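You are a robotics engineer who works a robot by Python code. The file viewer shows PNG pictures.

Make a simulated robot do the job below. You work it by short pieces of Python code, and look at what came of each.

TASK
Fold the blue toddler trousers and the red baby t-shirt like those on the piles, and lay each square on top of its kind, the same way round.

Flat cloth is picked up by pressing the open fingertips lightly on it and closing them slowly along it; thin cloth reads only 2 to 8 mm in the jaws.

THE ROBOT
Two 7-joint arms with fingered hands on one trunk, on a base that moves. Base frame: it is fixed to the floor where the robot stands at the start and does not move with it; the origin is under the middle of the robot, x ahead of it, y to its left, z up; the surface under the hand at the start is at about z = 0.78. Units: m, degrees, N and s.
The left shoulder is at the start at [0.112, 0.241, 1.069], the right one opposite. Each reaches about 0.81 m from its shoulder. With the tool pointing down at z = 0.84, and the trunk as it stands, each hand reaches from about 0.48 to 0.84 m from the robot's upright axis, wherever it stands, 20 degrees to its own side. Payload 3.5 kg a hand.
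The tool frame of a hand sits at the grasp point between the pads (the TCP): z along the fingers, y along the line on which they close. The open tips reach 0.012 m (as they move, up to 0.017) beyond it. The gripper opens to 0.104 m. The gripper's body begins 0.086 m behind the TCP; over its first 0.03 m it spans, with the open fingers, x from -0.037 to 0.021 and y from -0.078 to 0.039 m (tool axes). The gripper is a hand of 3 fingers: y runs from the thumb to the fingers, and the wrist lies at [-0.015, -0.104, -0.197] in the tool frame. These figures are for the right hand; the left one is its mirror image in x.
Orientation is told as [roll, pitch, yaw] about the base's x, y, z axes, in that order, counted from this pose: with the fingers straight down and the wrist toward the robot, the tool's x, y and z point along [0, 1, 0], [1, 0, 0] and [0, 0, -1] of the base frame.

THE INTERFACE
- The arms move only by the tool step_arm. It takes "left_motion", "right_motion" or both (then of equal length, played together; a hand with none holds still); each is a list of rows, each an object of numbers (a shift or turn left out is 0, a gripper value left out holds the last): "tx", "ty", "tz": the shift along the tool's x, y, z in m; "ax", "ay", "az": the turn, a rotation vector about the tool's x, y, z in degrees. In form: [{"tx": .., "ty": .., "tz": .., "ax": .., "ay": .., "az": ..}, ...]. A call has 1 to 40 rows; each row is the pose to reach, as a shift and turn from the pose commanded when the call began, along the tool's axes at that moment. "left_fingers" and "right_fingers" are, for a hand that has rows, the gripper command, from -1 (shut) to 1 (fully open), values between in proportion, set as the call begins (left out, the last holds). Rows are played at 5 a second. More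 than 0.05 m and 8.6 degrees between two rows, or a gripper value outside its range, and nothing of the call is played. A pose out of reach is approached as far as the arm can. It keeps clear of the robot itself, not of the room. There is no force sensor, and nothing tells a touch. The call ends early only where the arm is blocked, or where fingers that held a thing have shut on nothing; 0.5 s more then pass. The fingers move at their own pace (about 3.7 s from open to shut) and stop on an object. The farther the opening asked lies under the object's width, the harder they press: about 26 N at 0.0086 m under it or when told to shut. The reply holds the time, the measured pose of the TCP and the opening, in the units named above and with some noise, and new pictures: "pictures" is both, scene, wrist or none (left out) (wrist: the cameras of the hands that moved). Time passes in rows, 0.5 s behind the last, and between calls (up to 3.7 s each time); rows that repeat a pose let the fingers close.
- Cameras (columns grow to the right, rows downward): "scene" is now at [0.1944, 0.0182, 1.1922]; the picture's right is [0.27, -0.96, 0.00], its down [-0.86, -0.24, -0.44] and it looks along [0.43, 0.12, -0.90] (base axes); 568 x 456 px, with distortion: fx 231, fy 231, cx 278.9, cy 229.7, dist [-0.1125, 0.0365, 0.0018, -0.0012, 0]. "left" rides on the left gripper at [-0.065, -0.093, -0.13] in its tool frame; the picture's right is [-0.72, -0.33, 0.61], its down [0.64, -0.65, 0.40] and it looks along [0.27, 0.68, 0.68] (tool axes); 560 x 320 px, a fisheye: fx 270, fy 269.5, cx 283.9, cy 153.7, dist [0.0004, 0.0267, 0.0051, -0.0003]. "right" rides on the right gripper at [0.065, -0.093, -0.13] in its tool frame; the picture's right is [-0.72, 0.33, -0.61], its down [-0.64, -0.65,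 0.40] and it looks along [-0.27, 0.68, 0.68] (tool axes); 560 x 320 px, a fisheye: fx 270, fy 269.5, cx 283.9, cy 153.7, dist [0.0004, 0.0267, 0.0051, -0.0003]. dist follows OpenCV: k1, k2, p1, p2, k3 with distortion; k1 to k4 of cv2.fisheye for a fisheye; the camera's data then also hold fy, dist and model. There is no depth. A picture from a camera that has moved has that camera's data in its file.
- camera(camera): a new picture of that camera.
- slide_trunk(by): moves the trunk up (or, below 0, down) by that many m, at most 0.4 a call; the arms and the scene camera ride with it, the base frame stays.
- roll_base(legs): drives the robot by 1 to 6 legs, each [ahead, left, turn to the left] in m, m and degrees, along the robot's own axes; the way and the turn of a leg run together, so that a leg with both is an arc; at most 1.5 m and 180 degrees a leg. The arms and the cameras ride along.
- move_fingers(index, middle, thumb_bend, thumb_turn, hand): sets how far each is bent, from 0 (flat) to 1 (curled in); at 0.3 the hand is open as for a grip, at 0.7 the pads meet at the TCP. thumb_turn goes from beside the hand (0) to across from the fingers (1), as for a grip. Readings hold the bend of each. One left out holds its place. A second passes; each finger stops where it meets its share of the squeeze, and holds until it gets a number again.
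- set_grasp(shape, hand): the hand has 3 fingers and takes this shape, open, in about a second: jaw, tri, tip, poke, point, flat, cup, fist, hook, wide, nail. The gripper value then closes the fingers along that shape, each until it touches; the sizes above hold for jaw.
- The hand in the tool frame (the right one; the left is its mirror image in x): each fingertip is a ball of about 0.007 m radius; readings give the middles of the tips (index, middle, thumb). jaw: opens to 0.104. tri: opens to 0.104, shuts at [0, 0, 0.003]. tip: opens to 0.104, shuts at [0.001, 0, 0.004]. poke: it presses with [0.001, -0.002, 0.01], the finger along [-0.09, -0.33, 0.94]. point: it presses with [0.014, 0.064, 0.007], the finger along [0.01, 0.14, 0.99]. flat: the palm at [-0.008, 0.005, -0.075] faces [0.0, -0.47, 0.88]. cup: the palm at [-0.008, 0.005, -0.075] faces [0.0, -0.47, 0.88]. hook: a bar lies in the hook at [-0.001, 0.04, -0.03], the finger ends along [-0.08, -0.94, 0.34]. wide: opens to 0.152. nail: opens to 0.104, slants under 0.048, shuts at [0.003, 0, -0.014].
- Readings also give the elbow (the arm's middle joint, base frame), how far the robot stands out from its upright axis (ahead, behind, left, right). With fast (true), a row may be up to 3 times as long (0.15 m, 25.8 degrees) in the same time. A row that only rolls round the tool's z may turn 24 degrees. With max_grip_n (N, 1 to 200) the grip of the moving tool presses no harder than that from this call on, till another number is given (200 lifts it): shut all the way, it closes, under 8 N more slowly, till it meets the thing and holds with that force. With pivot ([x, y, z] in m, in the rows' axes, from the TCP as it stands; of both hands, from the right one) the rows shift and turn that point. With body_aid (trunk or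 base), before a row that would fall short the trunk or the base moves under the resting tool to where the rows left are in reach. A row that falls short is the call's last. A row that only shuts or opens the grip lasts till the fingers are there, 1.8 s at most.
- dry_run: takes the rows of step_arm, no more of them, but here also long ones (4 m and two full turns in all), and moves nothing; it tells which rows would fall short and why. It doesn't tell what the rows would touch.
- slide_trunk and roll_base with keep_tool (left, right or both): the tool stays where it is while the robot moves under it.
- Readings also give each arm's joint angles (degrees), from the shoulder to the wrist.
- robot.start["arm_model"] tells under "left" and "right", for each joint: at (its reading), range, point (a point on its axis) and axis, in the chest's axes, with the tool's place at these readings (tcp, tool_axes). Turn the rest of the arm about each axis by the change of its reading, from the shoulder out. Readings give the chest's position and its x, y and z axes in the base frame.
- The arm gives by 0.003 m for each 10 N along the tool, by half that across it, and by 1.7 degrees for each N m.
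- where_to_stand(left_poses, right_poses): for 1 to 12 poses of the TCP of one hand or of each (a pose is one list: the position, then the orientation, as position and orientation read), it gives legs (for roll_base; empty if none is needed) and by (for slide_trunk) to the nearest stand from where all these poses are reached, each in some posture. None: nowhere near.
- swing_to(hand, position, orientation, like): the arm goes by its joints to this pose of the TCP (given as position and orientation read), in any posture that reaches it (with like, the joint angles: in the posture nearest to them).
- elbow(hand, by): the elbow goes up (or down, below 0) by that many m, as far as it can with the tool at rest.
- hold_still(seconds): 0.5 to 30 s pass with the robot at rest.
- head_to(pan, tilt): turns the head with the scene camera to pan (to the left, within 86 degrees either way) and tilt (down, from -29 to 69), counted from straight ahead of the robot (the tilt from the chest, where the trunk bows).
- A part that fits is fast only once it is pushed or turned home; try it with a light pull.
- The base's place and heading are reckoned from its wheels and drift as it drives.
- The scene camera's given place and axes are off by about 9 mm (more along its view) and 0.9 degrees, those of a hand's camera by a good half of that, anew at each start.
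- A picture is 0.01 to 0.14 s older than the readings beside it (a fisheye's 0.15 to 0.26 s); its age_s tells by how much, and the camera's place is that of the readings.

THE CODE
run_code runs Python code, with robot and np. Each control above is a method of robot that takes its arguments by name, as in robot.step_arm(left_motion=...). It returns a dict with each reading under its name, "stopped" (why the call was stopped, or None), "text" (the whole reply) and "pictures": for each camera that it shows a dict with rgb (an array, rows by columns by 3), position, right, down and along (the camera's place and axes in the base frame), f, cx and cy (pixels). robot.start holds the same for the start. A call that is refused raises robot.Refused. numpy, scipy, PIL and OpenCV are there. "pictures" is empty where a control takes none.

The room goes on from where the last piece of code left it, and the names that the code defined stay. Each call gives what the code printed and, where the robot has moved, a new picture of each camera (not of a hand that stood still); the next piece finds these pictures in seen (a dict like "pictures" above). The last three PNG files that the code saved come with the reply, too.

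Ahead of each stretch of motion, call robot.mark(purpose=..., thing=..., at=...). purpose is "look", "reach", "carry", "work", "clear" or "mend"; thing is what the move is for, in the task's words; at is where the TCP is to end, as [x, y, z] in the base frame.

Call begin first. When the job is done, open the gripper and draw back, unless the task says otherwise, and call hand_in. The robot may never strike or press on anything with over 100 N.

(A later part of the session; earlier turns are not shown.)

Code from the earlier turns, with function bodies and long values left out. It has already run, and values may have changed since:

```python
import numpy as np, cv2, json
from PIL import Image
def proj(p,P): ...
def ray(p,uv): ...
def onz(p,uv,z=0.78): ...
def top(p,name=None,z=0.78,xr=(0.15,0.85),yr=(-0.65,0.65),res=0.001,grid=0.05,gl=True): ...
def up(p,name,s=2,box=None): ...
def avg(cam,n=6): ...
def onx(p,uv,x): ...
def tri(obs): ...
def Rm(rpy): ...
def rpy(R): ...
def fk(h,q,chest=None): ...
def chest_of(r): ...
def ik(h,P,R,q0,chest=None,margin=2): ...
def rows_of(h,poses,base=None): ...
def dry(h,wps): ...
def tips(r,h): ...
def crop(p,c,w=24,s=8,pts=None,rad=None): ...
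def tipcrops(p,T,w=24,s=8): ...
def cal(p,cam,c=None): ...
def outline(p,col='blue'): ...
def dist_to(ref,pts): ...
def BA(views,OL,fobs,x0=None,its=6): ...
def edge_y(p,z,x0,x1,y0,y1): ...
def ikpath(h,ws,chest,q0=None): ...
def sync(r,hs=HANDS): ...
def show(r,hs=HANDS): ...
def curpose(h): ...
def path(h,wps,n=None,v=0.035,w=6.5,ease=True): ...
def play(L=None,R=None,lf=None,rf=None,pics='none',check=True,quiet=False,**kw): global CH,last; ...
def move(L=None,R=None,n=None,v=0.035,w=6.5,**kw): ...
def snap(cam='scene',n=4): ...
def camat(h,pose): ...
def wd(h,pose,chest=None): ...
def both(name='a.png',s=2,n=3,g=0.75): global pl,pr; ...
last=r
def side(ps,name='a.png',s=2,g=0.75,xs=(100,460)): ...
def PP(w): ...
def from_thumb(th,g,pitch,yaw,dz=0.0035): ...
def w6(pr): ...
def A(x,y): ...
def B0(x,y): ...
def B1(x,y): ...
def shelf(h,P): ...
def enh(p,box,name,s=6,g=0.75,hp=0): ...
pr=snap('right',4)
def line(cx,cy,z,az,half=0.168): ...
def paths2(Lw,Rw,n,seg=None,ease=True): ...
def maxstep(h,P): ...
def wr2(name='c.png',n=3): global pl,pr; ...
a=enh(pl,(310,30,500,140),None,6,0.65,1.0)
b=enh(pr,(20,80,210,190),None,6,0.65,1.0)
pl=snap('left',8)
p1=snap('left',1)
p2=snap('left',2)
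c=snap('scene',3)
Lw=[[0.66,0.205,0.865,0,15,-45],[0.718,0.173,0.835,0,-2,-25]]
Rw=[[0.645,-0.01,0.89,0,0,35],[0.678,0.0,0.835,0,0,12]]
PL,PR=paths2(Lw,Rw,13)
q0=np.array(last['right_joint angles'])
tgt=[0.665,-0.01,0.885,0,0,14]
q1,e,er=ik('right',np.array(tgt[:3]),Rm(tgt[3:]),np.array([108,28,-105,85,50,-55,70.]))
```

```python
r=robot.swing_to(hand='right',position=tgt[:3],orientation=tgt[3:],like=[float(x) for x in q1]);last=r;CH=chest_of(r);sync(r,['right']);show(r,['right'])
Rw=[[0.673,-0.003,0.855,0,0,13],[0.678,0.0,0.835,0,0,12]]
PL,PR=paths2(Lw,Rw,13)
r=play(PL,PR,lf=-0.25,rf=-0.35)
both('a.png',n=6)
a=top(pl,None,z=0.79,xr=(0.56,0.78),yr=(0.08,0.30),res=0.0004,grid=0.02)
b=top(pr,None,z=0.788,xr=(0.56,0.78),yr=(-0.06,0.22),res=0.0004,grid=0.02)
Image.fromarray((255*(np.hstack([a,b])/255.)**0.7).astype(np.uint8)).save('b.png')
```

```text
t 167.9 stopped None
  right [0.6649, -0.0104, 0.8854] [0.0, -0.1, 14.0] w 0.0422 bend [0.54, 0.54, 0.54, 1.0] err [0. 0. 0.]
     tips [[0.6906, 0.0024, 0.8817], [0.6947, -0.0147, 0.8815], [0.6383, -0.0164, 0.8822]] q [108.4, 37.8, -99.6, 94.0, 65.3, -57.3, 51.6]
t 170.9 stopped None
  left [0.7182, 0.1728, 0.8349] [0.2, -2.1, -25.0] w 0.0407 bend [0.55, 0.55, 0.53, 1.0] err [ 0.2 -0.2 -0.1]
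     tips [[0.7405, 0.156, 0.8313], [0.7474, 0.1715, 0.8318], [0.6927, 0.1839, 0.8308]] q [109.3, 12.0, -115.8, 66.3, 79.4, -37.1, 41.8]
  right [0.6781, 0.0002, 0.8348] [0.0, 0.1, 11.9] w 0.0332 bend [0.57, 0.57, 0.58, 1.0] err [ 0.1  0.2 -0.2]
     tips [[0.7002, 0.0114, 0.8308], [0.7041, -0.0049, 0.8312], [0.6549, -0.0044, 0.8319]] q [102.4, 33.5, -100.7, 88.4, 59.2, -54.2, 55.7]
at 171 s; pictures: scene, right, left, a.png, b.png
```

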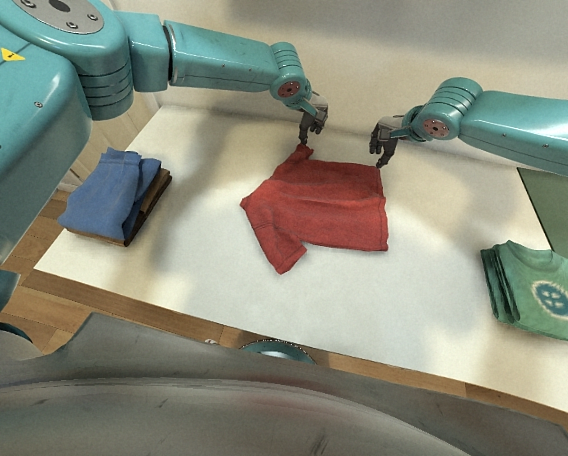

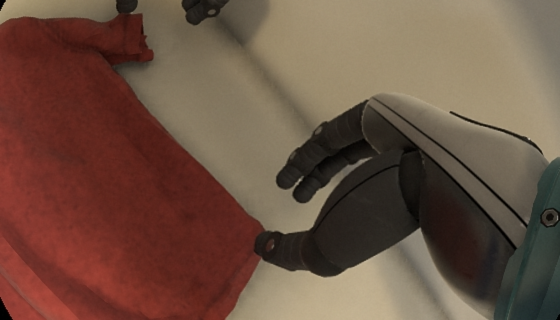

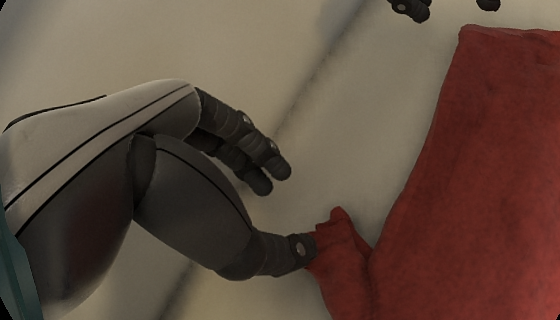

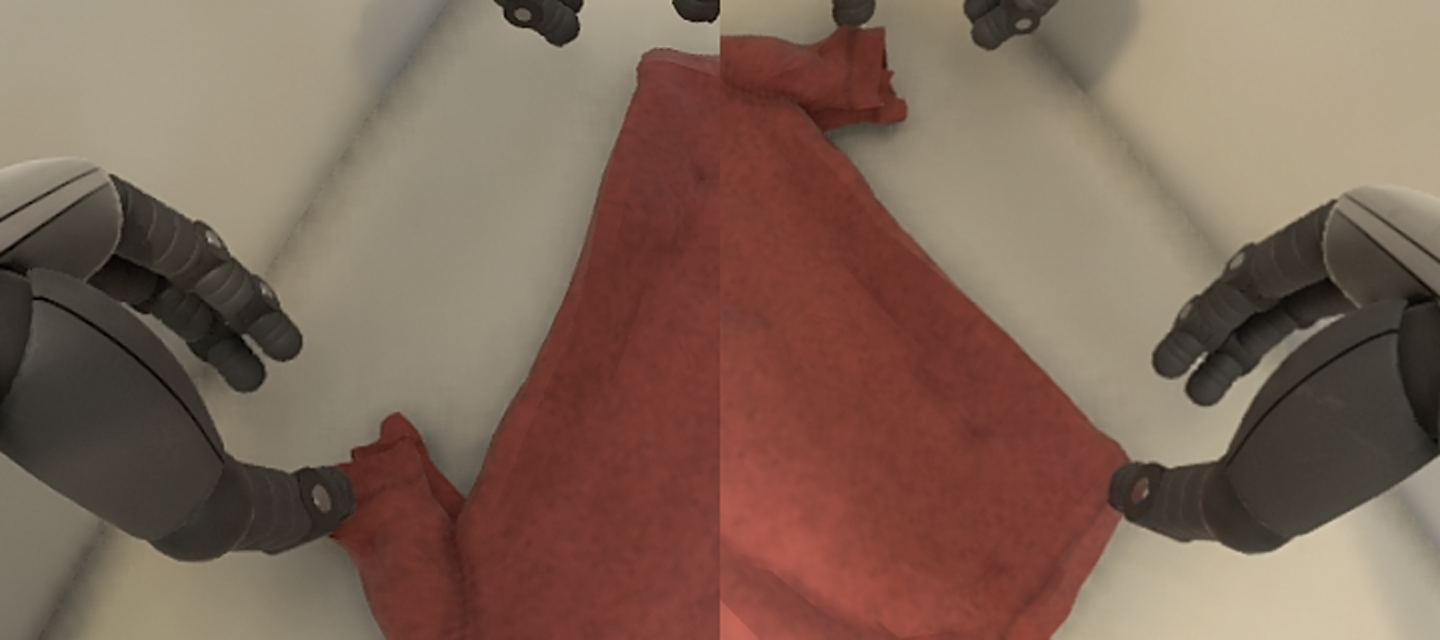

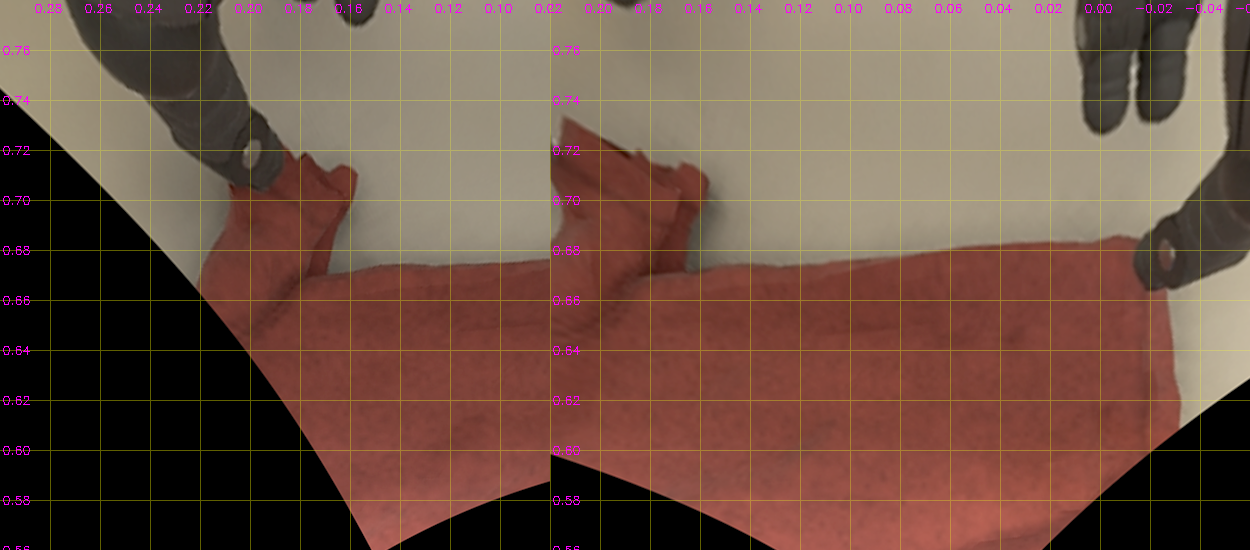

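```python
r=move(L=[[0.709,0.181,0.7945,0,0,-25]],R=[[0.675,0.0,0.7935,0,0,10]],n=5)
r=play(path('left',[[0.700,0.185,0.7922,0,0,-25]],n=8,ease=False),path('right',[[0.664,-0.002,0.7918,0,0,10]],n=6,ease=False),lf=-1,rf=-1)
both('a.png',n=1)
robot.mark(purpose='work',thing='lift the far side of the red baby t-shirt to free the tucked shoulder',at=[0.57,0.17,0.965])
Lw=[[0.69,0.184,0.845,0,-8,-25],[0.645,0.18,0.915,0,-18,-25]]
Rw=[[0.655,-0.003,0.83,0,-6,10],[0.625,-0.006,0.875,0,-14,10]]
PL,PR=paths2(Lw,Rw,9)
r=play(PL,PR)
wr2('c.png',1);c=snap('scene',2);enh(c,(215,90,425,290),'b.png',5,0.8,0.7)
```

```text
t 172.4 stopped None
  left [0.7098, 0.1805, 0.7951] [0.2, 0.1, -24.9] w 0.0405 bend [0.55, 0.55, 0.53, 1.0] err [ 0.8 -0.5  0.6]
     tips [[0.7319, 0.1638, 0.7904], [0.7389, 0.1793, 0.791], [0.6842, 0.1916, 0.792]] q [105.2, 11.9, -116.4, 65.1, 77.6, -36.1, 41.9]
  right [0.6753, -0.0, 0.794] [0.0, 0.1, 10.0] w 0.0334 bend [0.57, 0.57, 0.58, 1.0] err [ 0.3 -0.   0.5]
     tips [[0.6977, 0.0105, 0.79], [0.7011, -0.006, 0.7904], [0.652, -0.0038, 0.7911]] q [97.6, 32.6, -101.3, 87.1, 53.3, -52.5, 60.3]
t 174.5 stopped None
  left [0.7, 0.1839, 0.7951] [0.2, -0.1, -25.0] w 0.0 bend [0.69, 0.71, 0.7, 1.0] err [ 0.  -1.1  2.9]
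     tips [[0.7001, 0.1766, 0.7897], [0.7063, 0.1944, 0.7911], [0.692, 0.1887, 0.7918]] q [106.7, 13.3, -118.5, 69.2, 75.5, -35.2, 46.0]
  right [0.664, -0.0019, 0.7941] [0.0, 0.1, 10.0] w 0.0 bend [0.7, 0.71, 0.7, 1.0] err [0.  0.1 2.3]
     tips [[0.6671, 0.0057, 0.7905], [0.667, -0.0133, 0.7885], [0.6559, -0.0023, 0.7903]] q [98.4, 34.0, -102.7, 90.4, 52.2, -52.8, 62.8]
t 177.2 stopped None
  left [0.6452, 0.1801, 0.9153] [0.2, -17.8, -24.8] w 0.0 bend [0.68, 0.71, 0.7, 1.0] err [0.2 0.1 0.3]
     tips [[0.6473, 0.1717, 0.9118], [0.6509, 0.1855, 0.9127], [0.6368, 0.1827, 0.9085]] q [116.6, 29.8, -111.3, 106.4, 40.1, -46.8, 79.9]
  right [0.625, -0.0057, 0.8755] [0.0, -13.8, 10.1] w 0.0 bend [0.7, 0.71, 0.7, 1.0] err [0.  0.3 0.5]
     tips [[0.6289, 0.0003, 0.8716], [0.6289, -0.0172, 0.8706], [0.6181, -0.0059, 0.8699]] q [102.5, 45.8, -99.7, 115.8, 35.1, -61.5, 77.6]
at 177 s; pictures: scene, right, left, a.png, c.png, b.png
```

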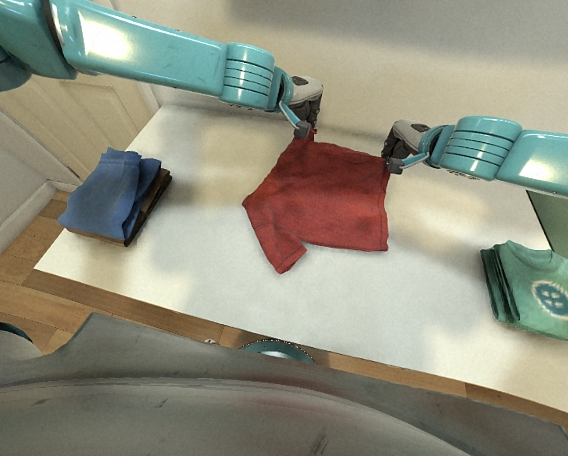

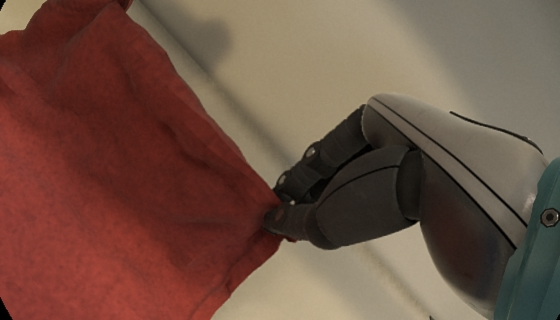

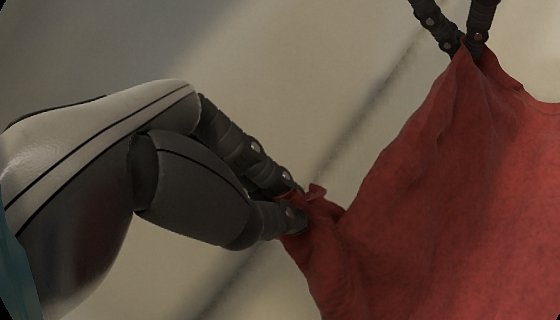

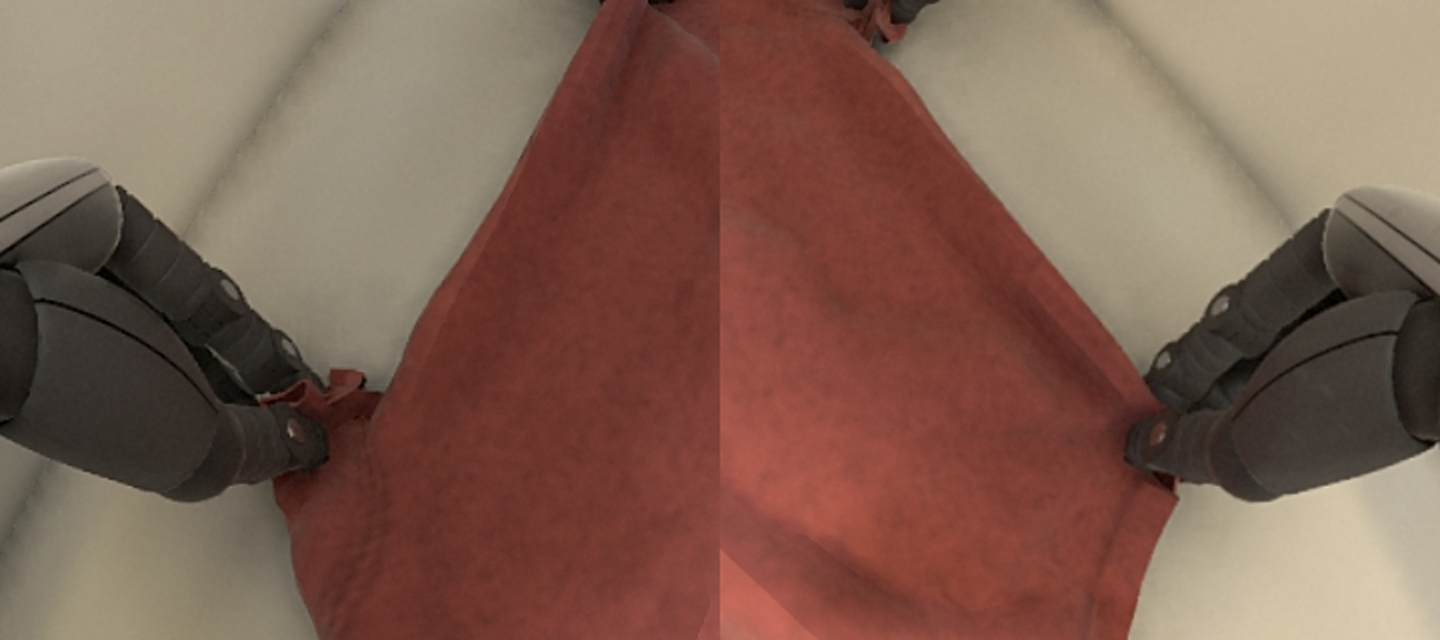

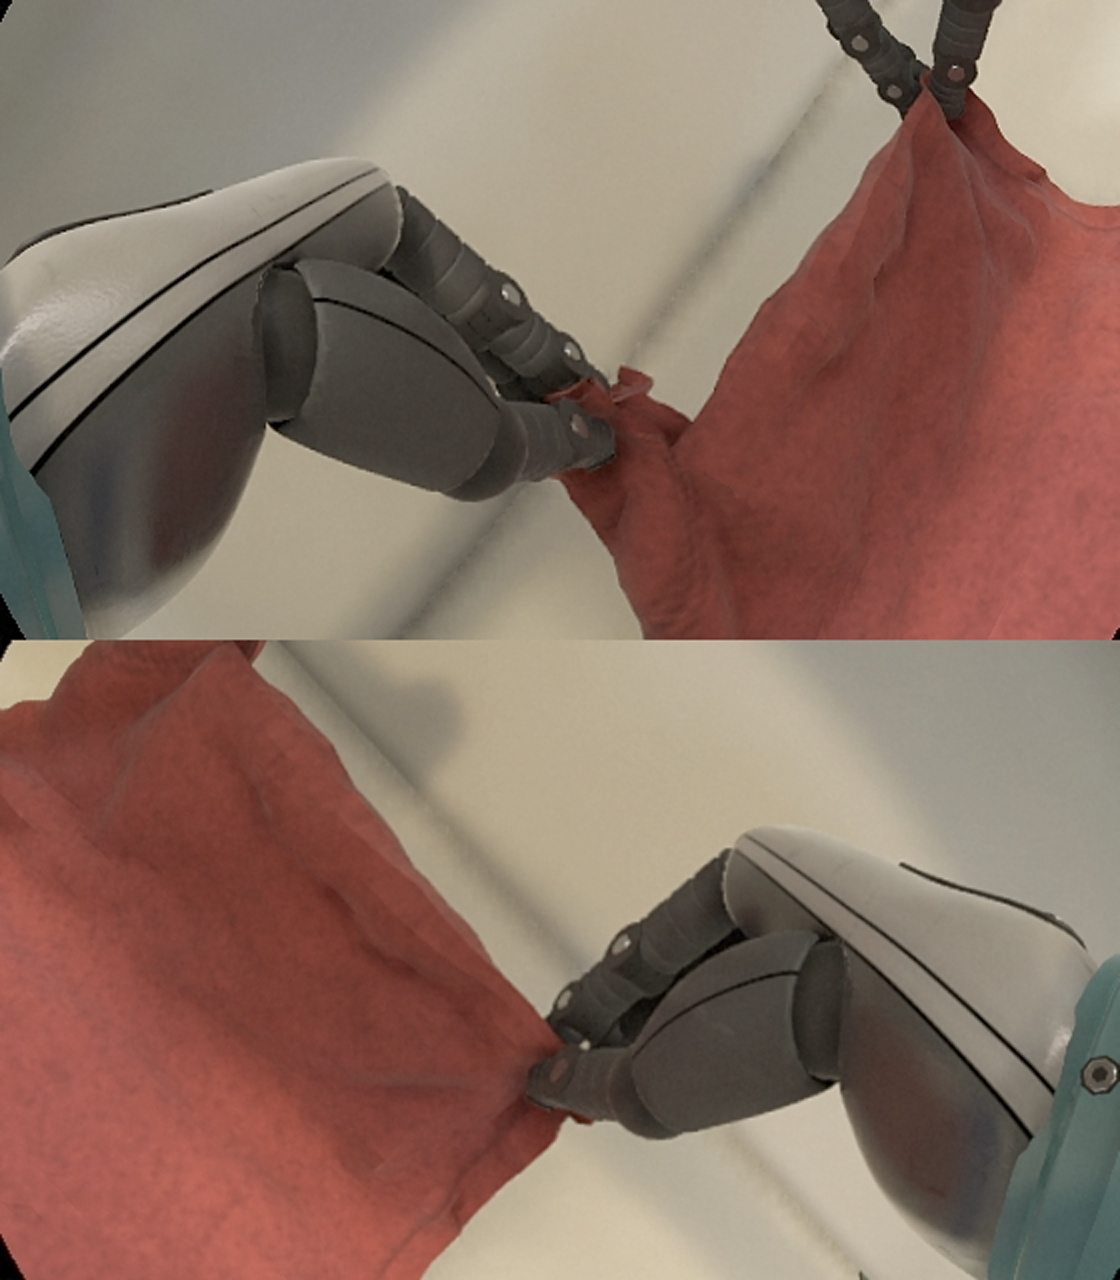

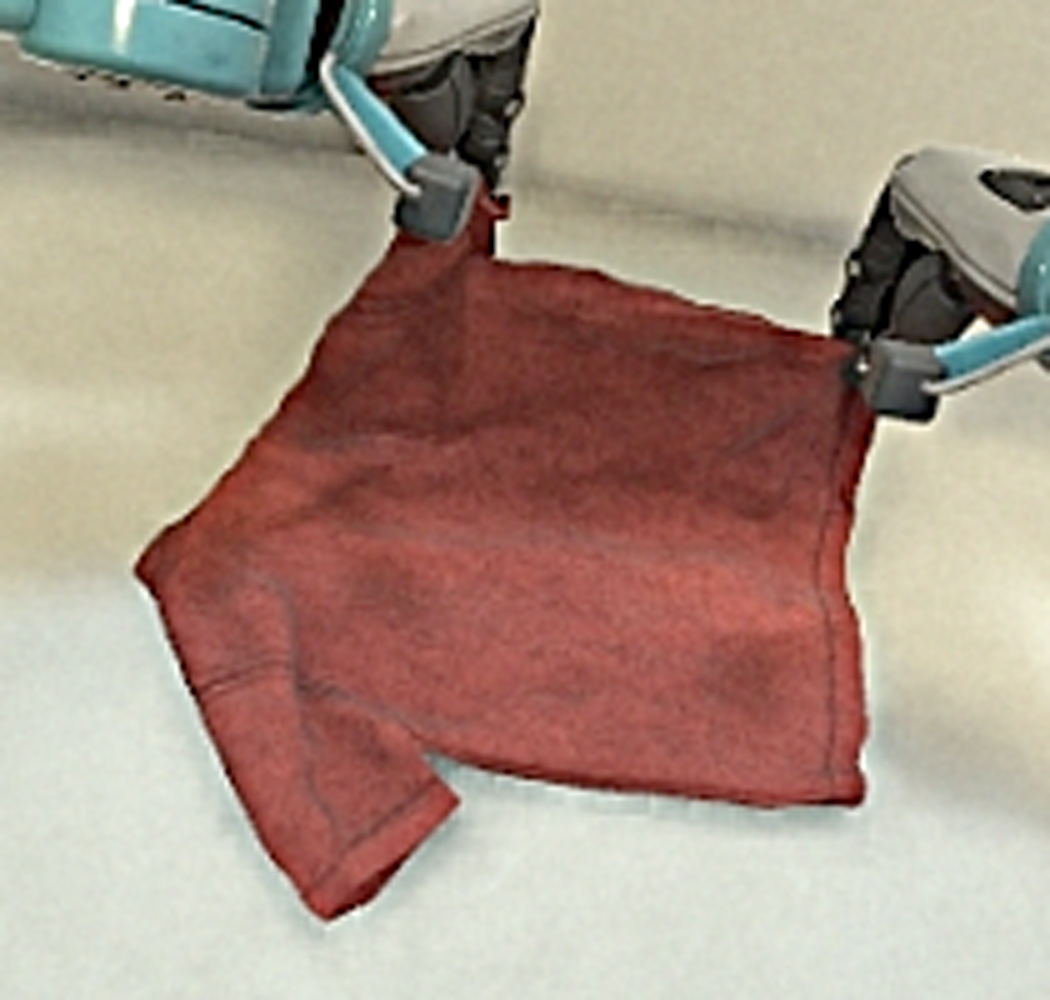

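```python
PL,PR=paths2([[0.60,0.188,0.96,0,-22,-25],[0.56,0.195,0.99,0,-25,-25]],[[0.595,-0.006,0.905,0,-17,10],[0.565,-0.004,0.93,0,-20,10]],7)
print(shelf('left',PL))
r=play(PL,PR)
wr2('c.png',1);c=snap('scene',2);enh(c,(215,90,425,290),'b.png',5,0.8,0.7)
```

```text
0.089
t 179.0 stopped None
  left [0.5596, 0.1943, 0.9897] [0.1, -24.8, -25.2] w 0.0 bend [0.68, 0.71, 0.7, 1.0] err [-0.4 -0.7 -0.3]
     tips [[0.562, 0.1857, 0.9869], [0.5656, 0.1995, 0.9875], [0.552, 0.1966, 0.9819]] q [125.0, 40.0, -107.4, 131.3, 36.1, -59.7, 88.9]
  right [0.5652, -0.0037, 0.9305] [-0.2, -19.8, 10.0] w 0.0 bend [0.7, 0.71, 0.7, 1.0] err [0.2 0.3 0.5]
     tips [[0.5695, 0.0023, 0.9271], [0.5696, -0.0151, 0.9259], [0.5589, -0.0038, 0.9242]] q [105.2, 51.5, -96.1, 134.2, 31.4, -73.4, 83.7]
at 179 s; pictures: scene, right, left, c.png, b.png
```

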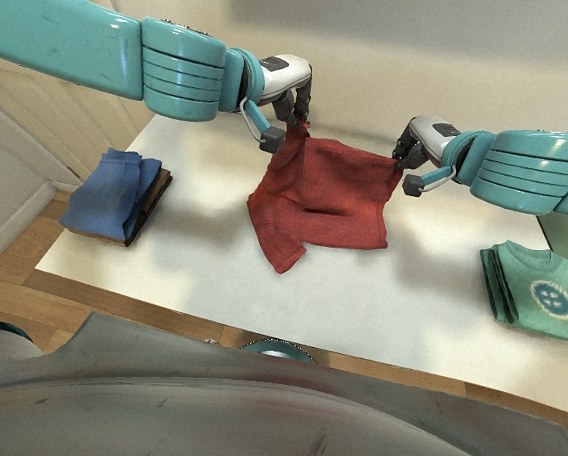

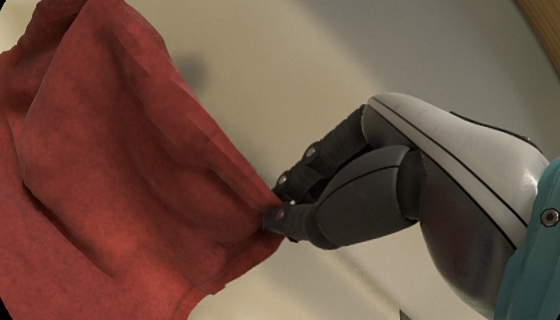

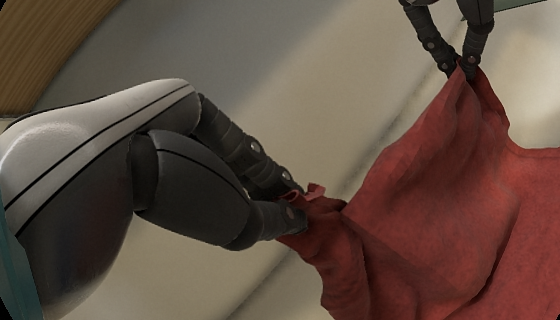

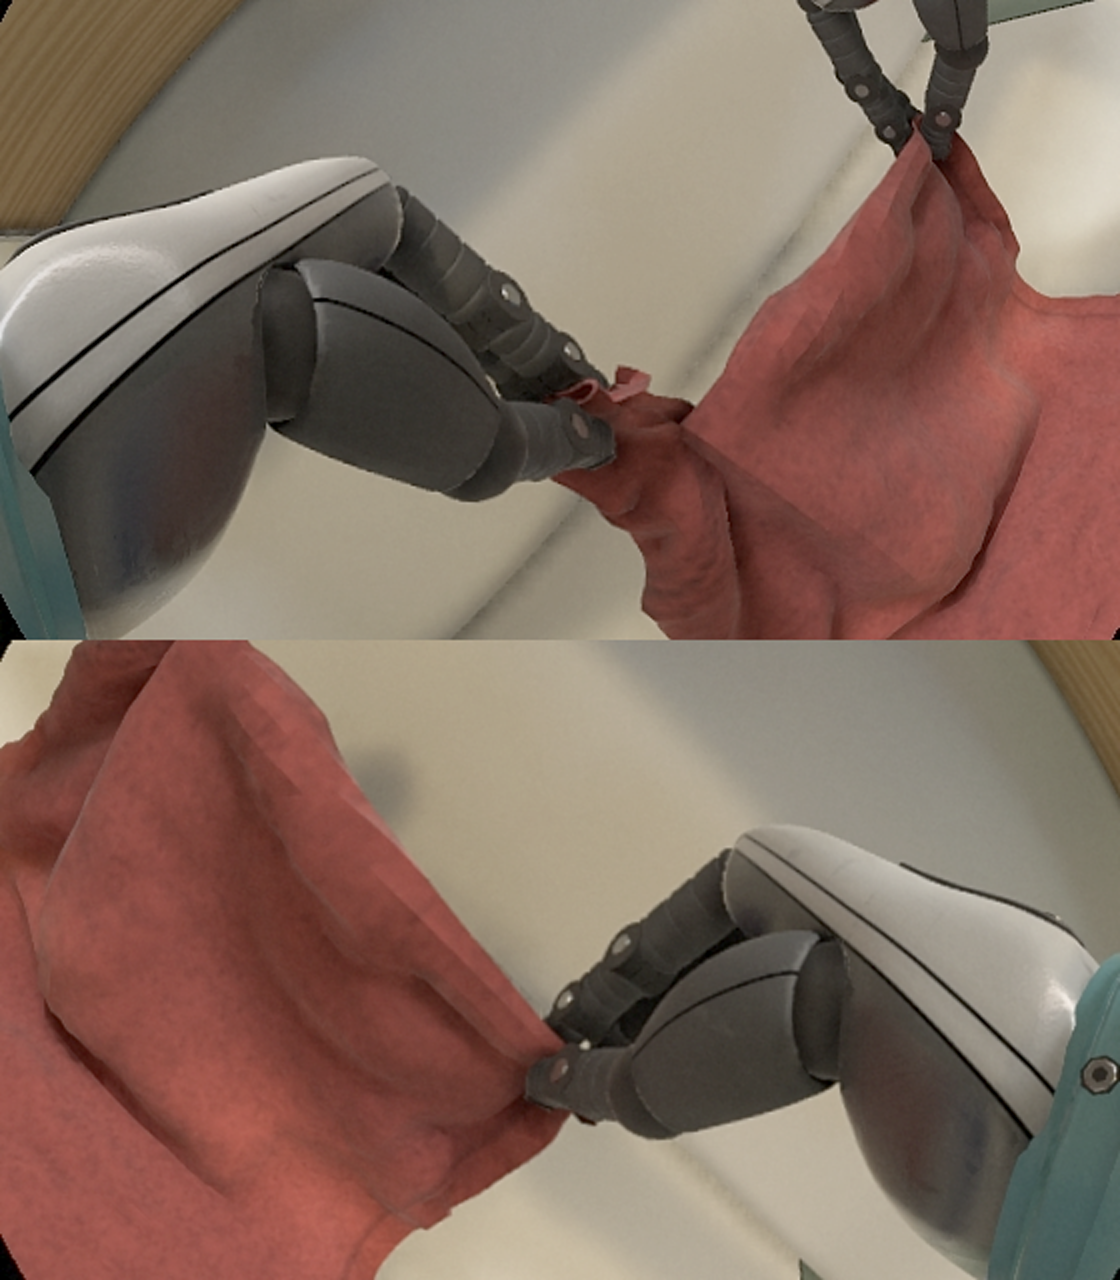

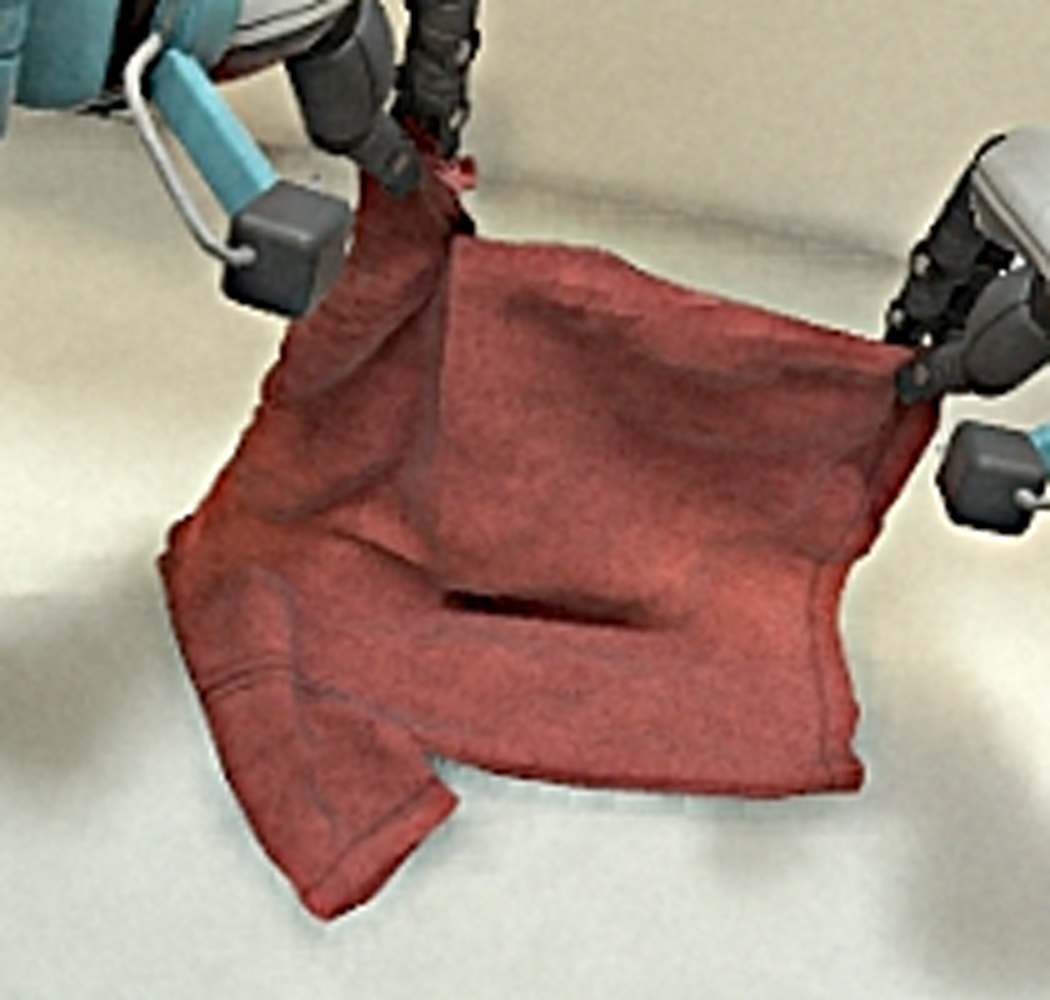

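```python
Lw=[[0.575,0.262,0.99,0,-23,-22],[0.63,0.225,0.955,0,-20,-20],[0.68,0.165,0.895,0,-14,-20],[0.71,0.125,0.835,0,-6,-22]]
Rw=[[0.57,0.055,0.93,0,-19,10],[0.60,0.025,0.908,0,-16,10],[0.645,-0.028,0.86,0,-10,10],[0.672,-0.062,0.815,0,-4,10]]
PL,PR=paths2(Lw,Rw,22)
r=play(PL,PR)
wr2('c.png',1);c=snap('scene',3);enh(c,(215,90,445,300),'b.png',5,0.8,0.7)
top(c,'a.png',z=0.79,xr=(0.30,0.80),yr=(-0.16,0.36),res=0.0005)
```

```text
t 184.4 stopped None
  left [0.7105, 0.1246, 0.835] [0.2, -6.1, -22.0] w 0.0 bend [0.69, 0.71, 0.7, 1.0] err [ 0.5 -0.4  0. ]
     tips [[0.7122, 0.1166, 0.8304], [0.7154, 0.1305, 0.8319], [0.7008, 0.1272, 0.8301]] q [107.1, 7.4, -112.9, 68.0, 64.4, -40.3, 58.5]
  right [0.6724, -0.0618, 0.8148] [0.1, -4.2, 10.1] w 0.0 bend [0.7, 0.71, 0.7, 1.0] err [ 0.4  0.2 -0.2]
     tips [[0.6756, -0.0559, 0.8101], [0.6755, -0.0734, 0.8096], [0.6654, -0.0617, 0.8106]] q [99.1, 44.2, -101.5, 94.5, 50.6, -48.3, 58.5]
at 184 s; pictures: scene, right, left, c.png, b.png, a.png
```

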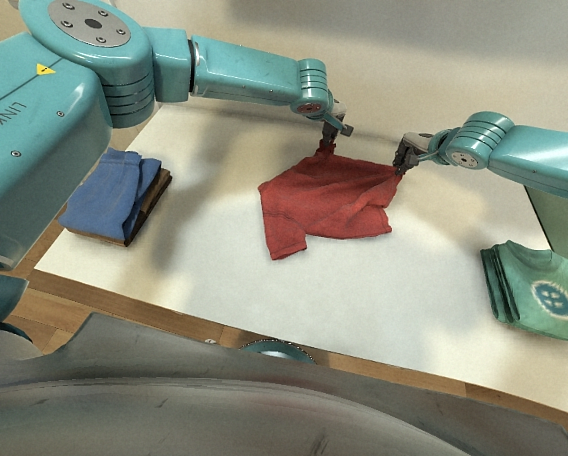

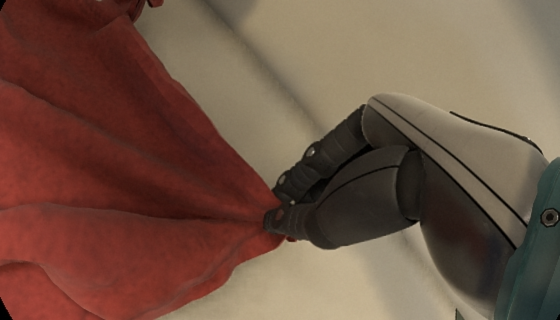

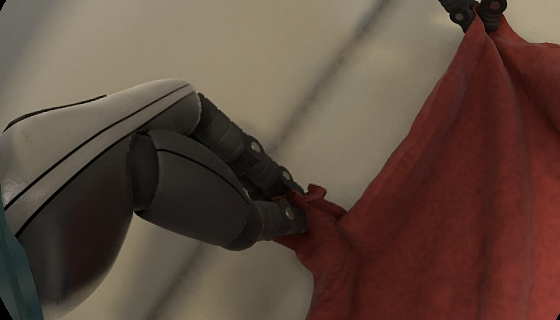

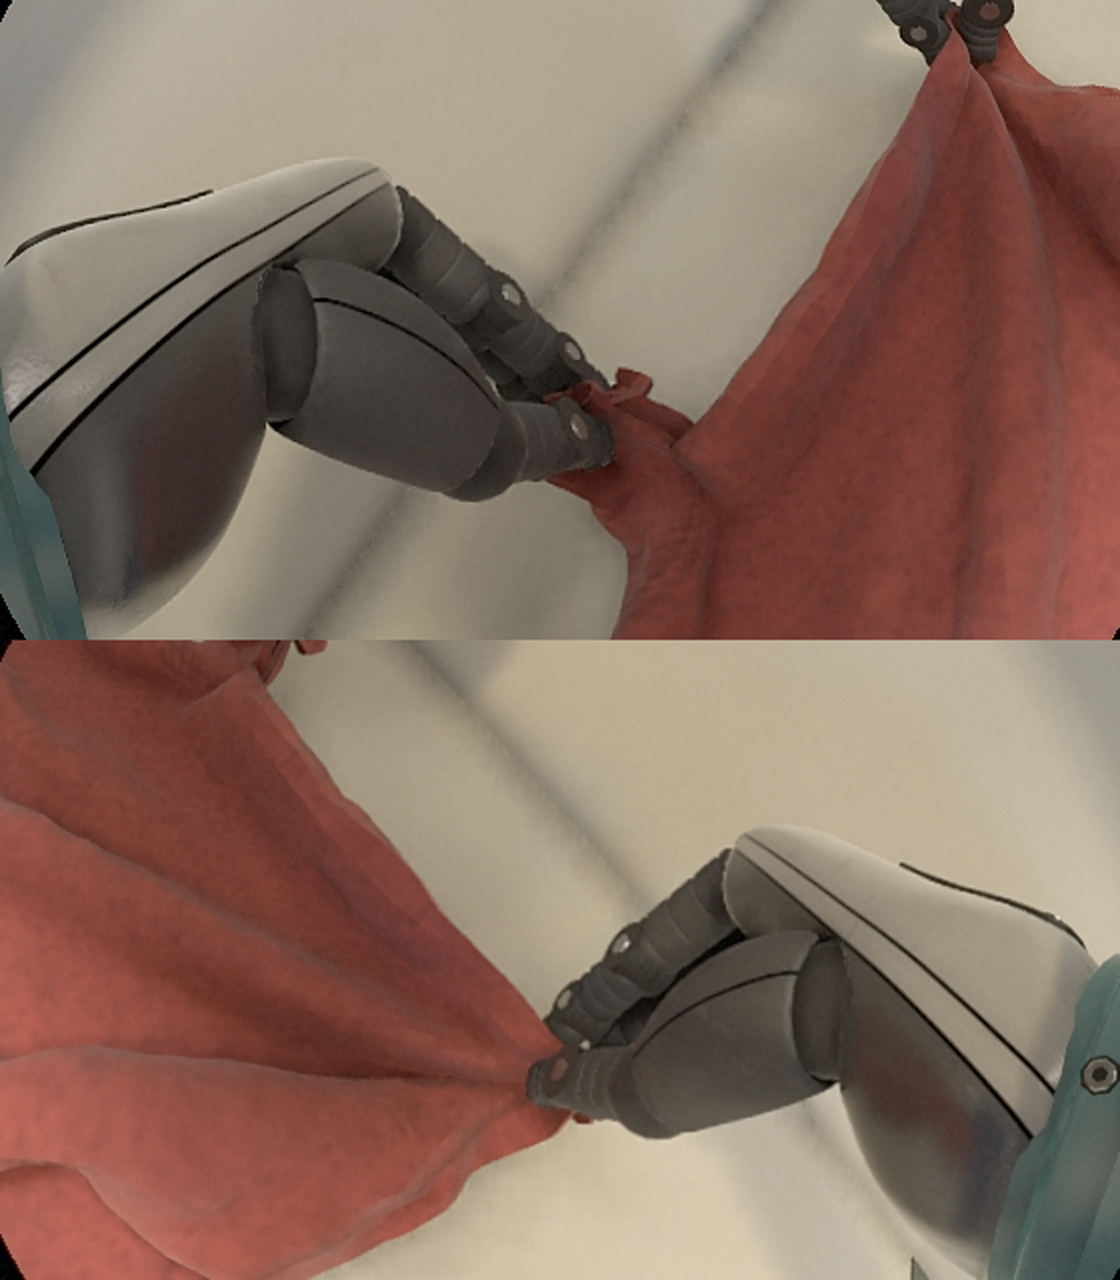

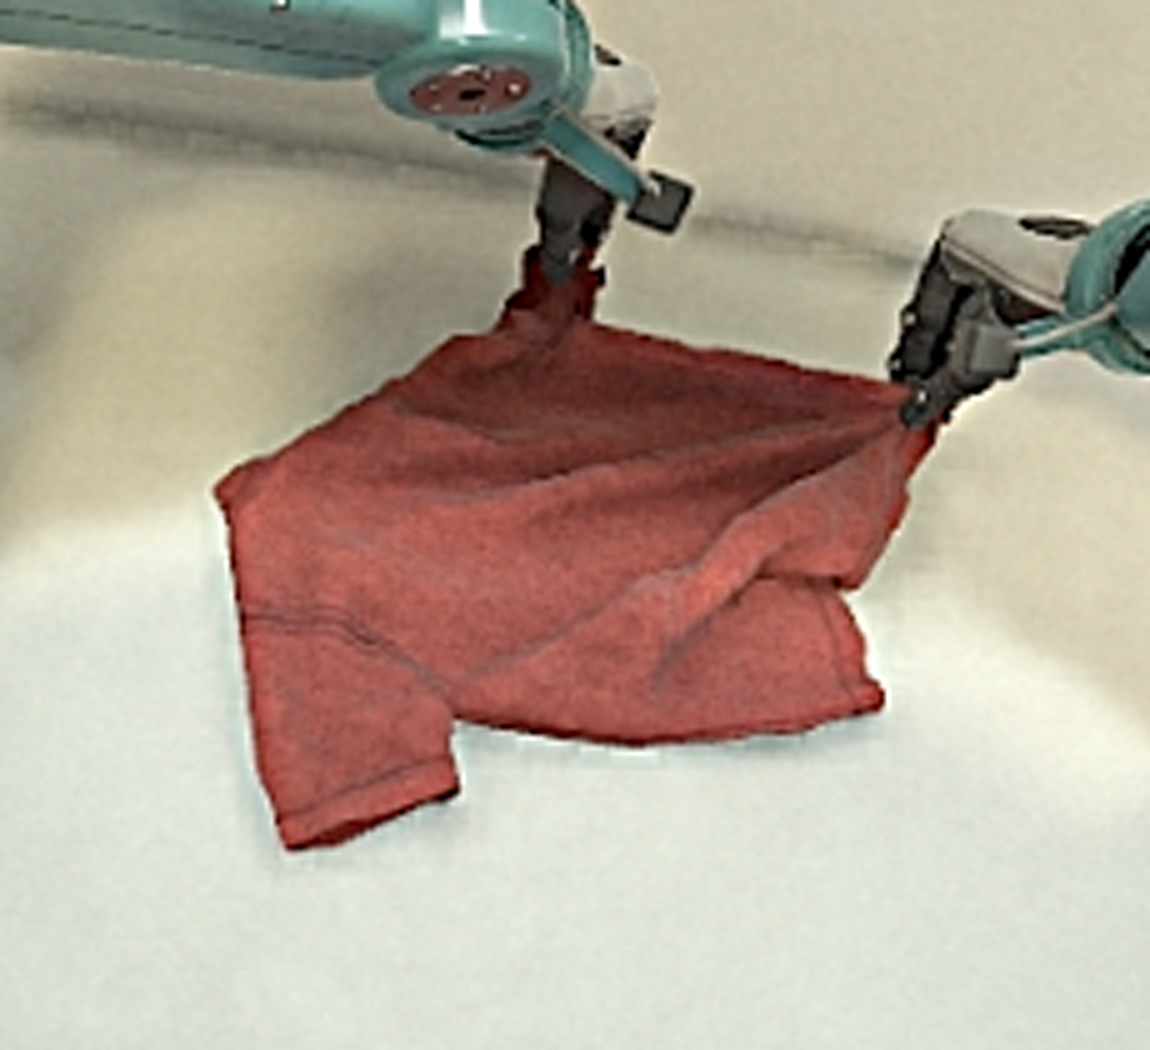

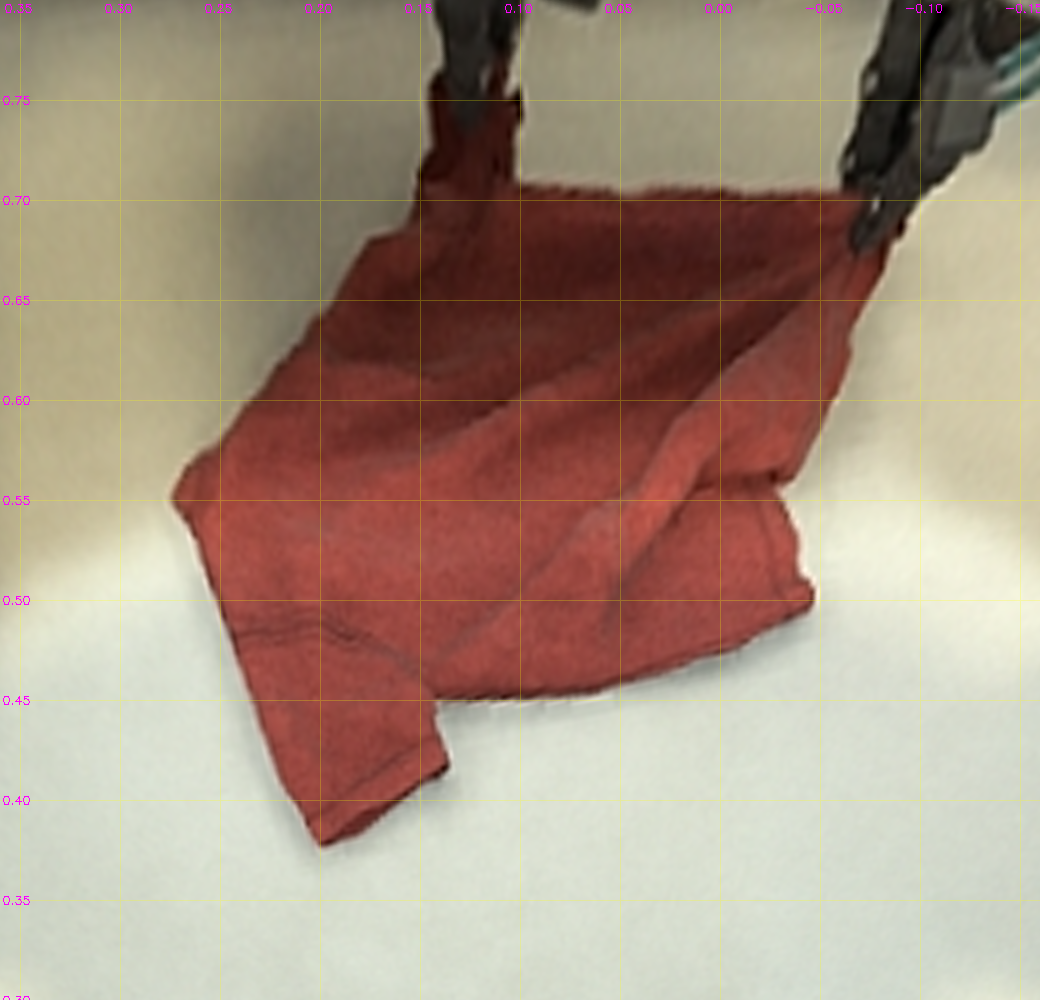

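```python
robot.mark(purpose='mend',thing='red baby t-shirt, shoulder tucked under',at=[0.508,-0.03,0.795])
r=move(L=[[0.712,0.135,0.83,0,-4,-24]],n=6,lf=-0.25,quiet=True)
Lw=[[0.69,0.145,0.885,0,-4,-32],[0.58,0.07,0.90,0,-2,-60],[0.508,-0.026,0.84,0,0,-76]]
Rw=[[0.672,-0.062,0.817,0,-6,28],[0.674,-0.062,0.818,0,-10,55],[0.675,-0.062,0.818,0,-12,62]]
PL,PR=paths2(Lw,Rw,17,seg=[1,1.6,1.4]);print(maxstep('left',PL),maxstep('right',PR))
r=play(PL,PR)
both('a.png',n=4)
top(pl,'b.png',z=0.788,xr=(0.44,0.62),yr=(-0.1,0.08),res=0.0003,grid=0.02)
```

```text
(np.float64(0.038), np.float64(7.5)) (np.float64(0.001), np.float64(7.3))
t 189.7 stopped None
  left [0.5082, -0.0267, 0.8398] [0.1, -0.1, -76.0] w 0.0398 bend [0.55, 0.55, 0.54, 1.0] err [ 0.2 -0.7 -0.2]
     tips [[0.5095, -0.0548, 0.8364], [0.5248, -0.0506, 0.8358], [0.5008, 0.0011, 0.8373]] q [105.5, -1.9, -104.2, 81.3, 88.4, -39.5, 9.8]
  right [0.6757, -0.0613, 0.8176] [-0.1, -12.0, 62.1] w 0.0 bend [0.7, 0.71, 0.7, 1.0] err [ 0.7  0.7 -0.4]
     tips [[0.6731, -0.055, 0.8145], [0.6874, -0.0657, 0.8131], [0.6728, -0.0665, 0.8119]] q [88.0, 43.8, -84.9, 69.2, 120.7, -45.5, -55.6]
at 190 s; pictures: scene, right, left, a.png, b.png
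```

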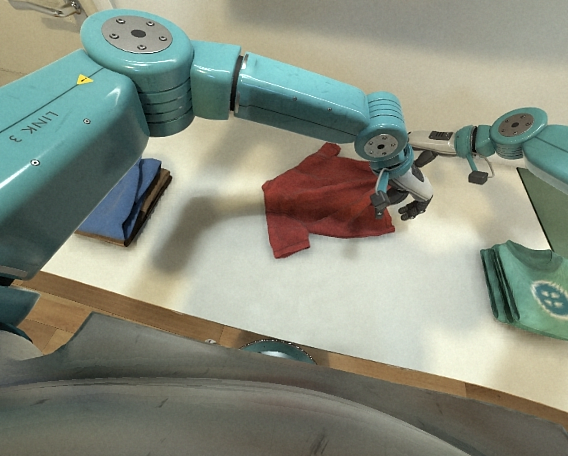

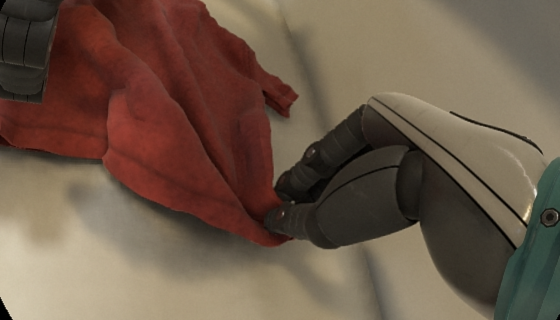

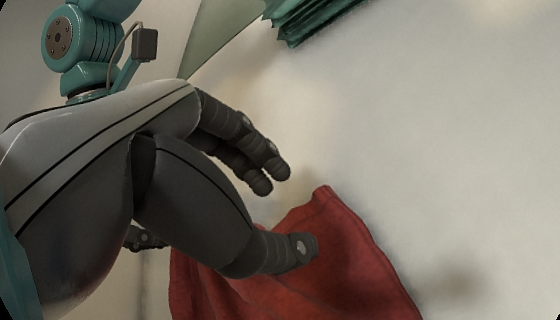

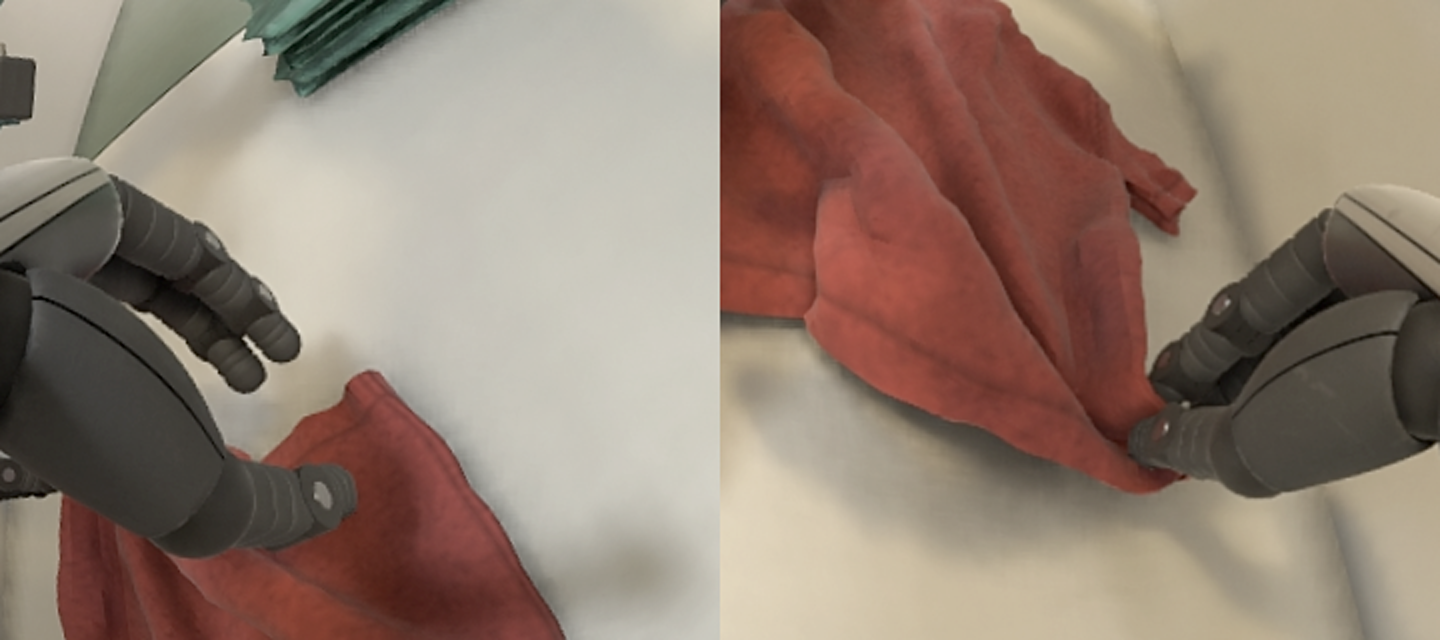

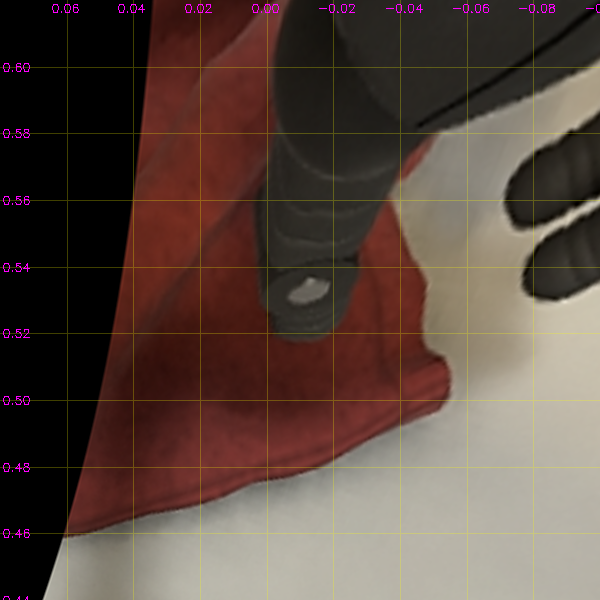

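```python
r=move(L=[[0.509,-0.040,0.7935,0,0,-76]],n=5,quiet=True)
r=play(path('left',[[0.505,-0.025,0.7918,0,0,-76]],n=8,ease=False),lf=-1)
pl=snap('left',1);side([pl],xs=(160,560),s=2)
def two(cx,y,z,lo,ro,half=0.106): return [cx-half,y,z,0,lo[0],lo[1]],[cx+half,y,z,0,ro[0],ro[1]]
up_=[two(0.565,-0.03,0.875,(-8,-76),(-20,62),0.10),two(0.555,0.06,0.99,(-25,-76),(-40,62)),two(0.55,0.17,1.09,(-40,-76),(-54,62)),two(0.55,0.22,1.13,(-45,-76),(-60,62))]
dn=[two(0.55,0.17,1.075,(-38,-76),(-52,62)),two(0.55,0.07,0.98,(-22,-76),(-38,60)),two(0.55,-0.02,0.885,(-5,-76),(-22,55)),two(0.55,-0.09,0.82,(5,-76),(-8,50))]
PL,PR=paths2([a for a,b in up_+dn],[b for a,b in up_+dn],40)
print(shelf('left',PL),shelf('right',PR),min(wd('left',w6(p)) for p in PL))
print(robot.dry_run(left_motion=rows_of('left',PL),right_motion=rows_of('right',PR))['text'])
```

```text
t 193.1 stopped None
  left [0.5049, -0.0259, 0.7941] [0.2, -0.3, -76.0] w 0.0 bend [0.7, 0.71, 0.7, 1.0] err [-0.1 -0.9  2.3]
     tips [[0.5011, -0.0316, 0.7897], [0.5166, -0.0256, 0.7888], [0.5034, -0.0155, 0.7897]] q [87.7, -0.6, -91.0, 79.6, 70.9, -49.4, 6.4]
0.043 0.034 0.287
every row is in reach
left fingertips at the last pose, as now bent (base frame): [[0.439, -0.095, 0.815], [0.456, -0.089, 0.815], [0.443, -0.081, 0.816]]
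right fingertips at the last pose, as now bent (base frame): [[0.654, -0.083, 0.816], [0.666, -0.096, 0.815], [0.652, -0.095, 0.815]]
at 193 s; pictures: scene, left, a.png
```

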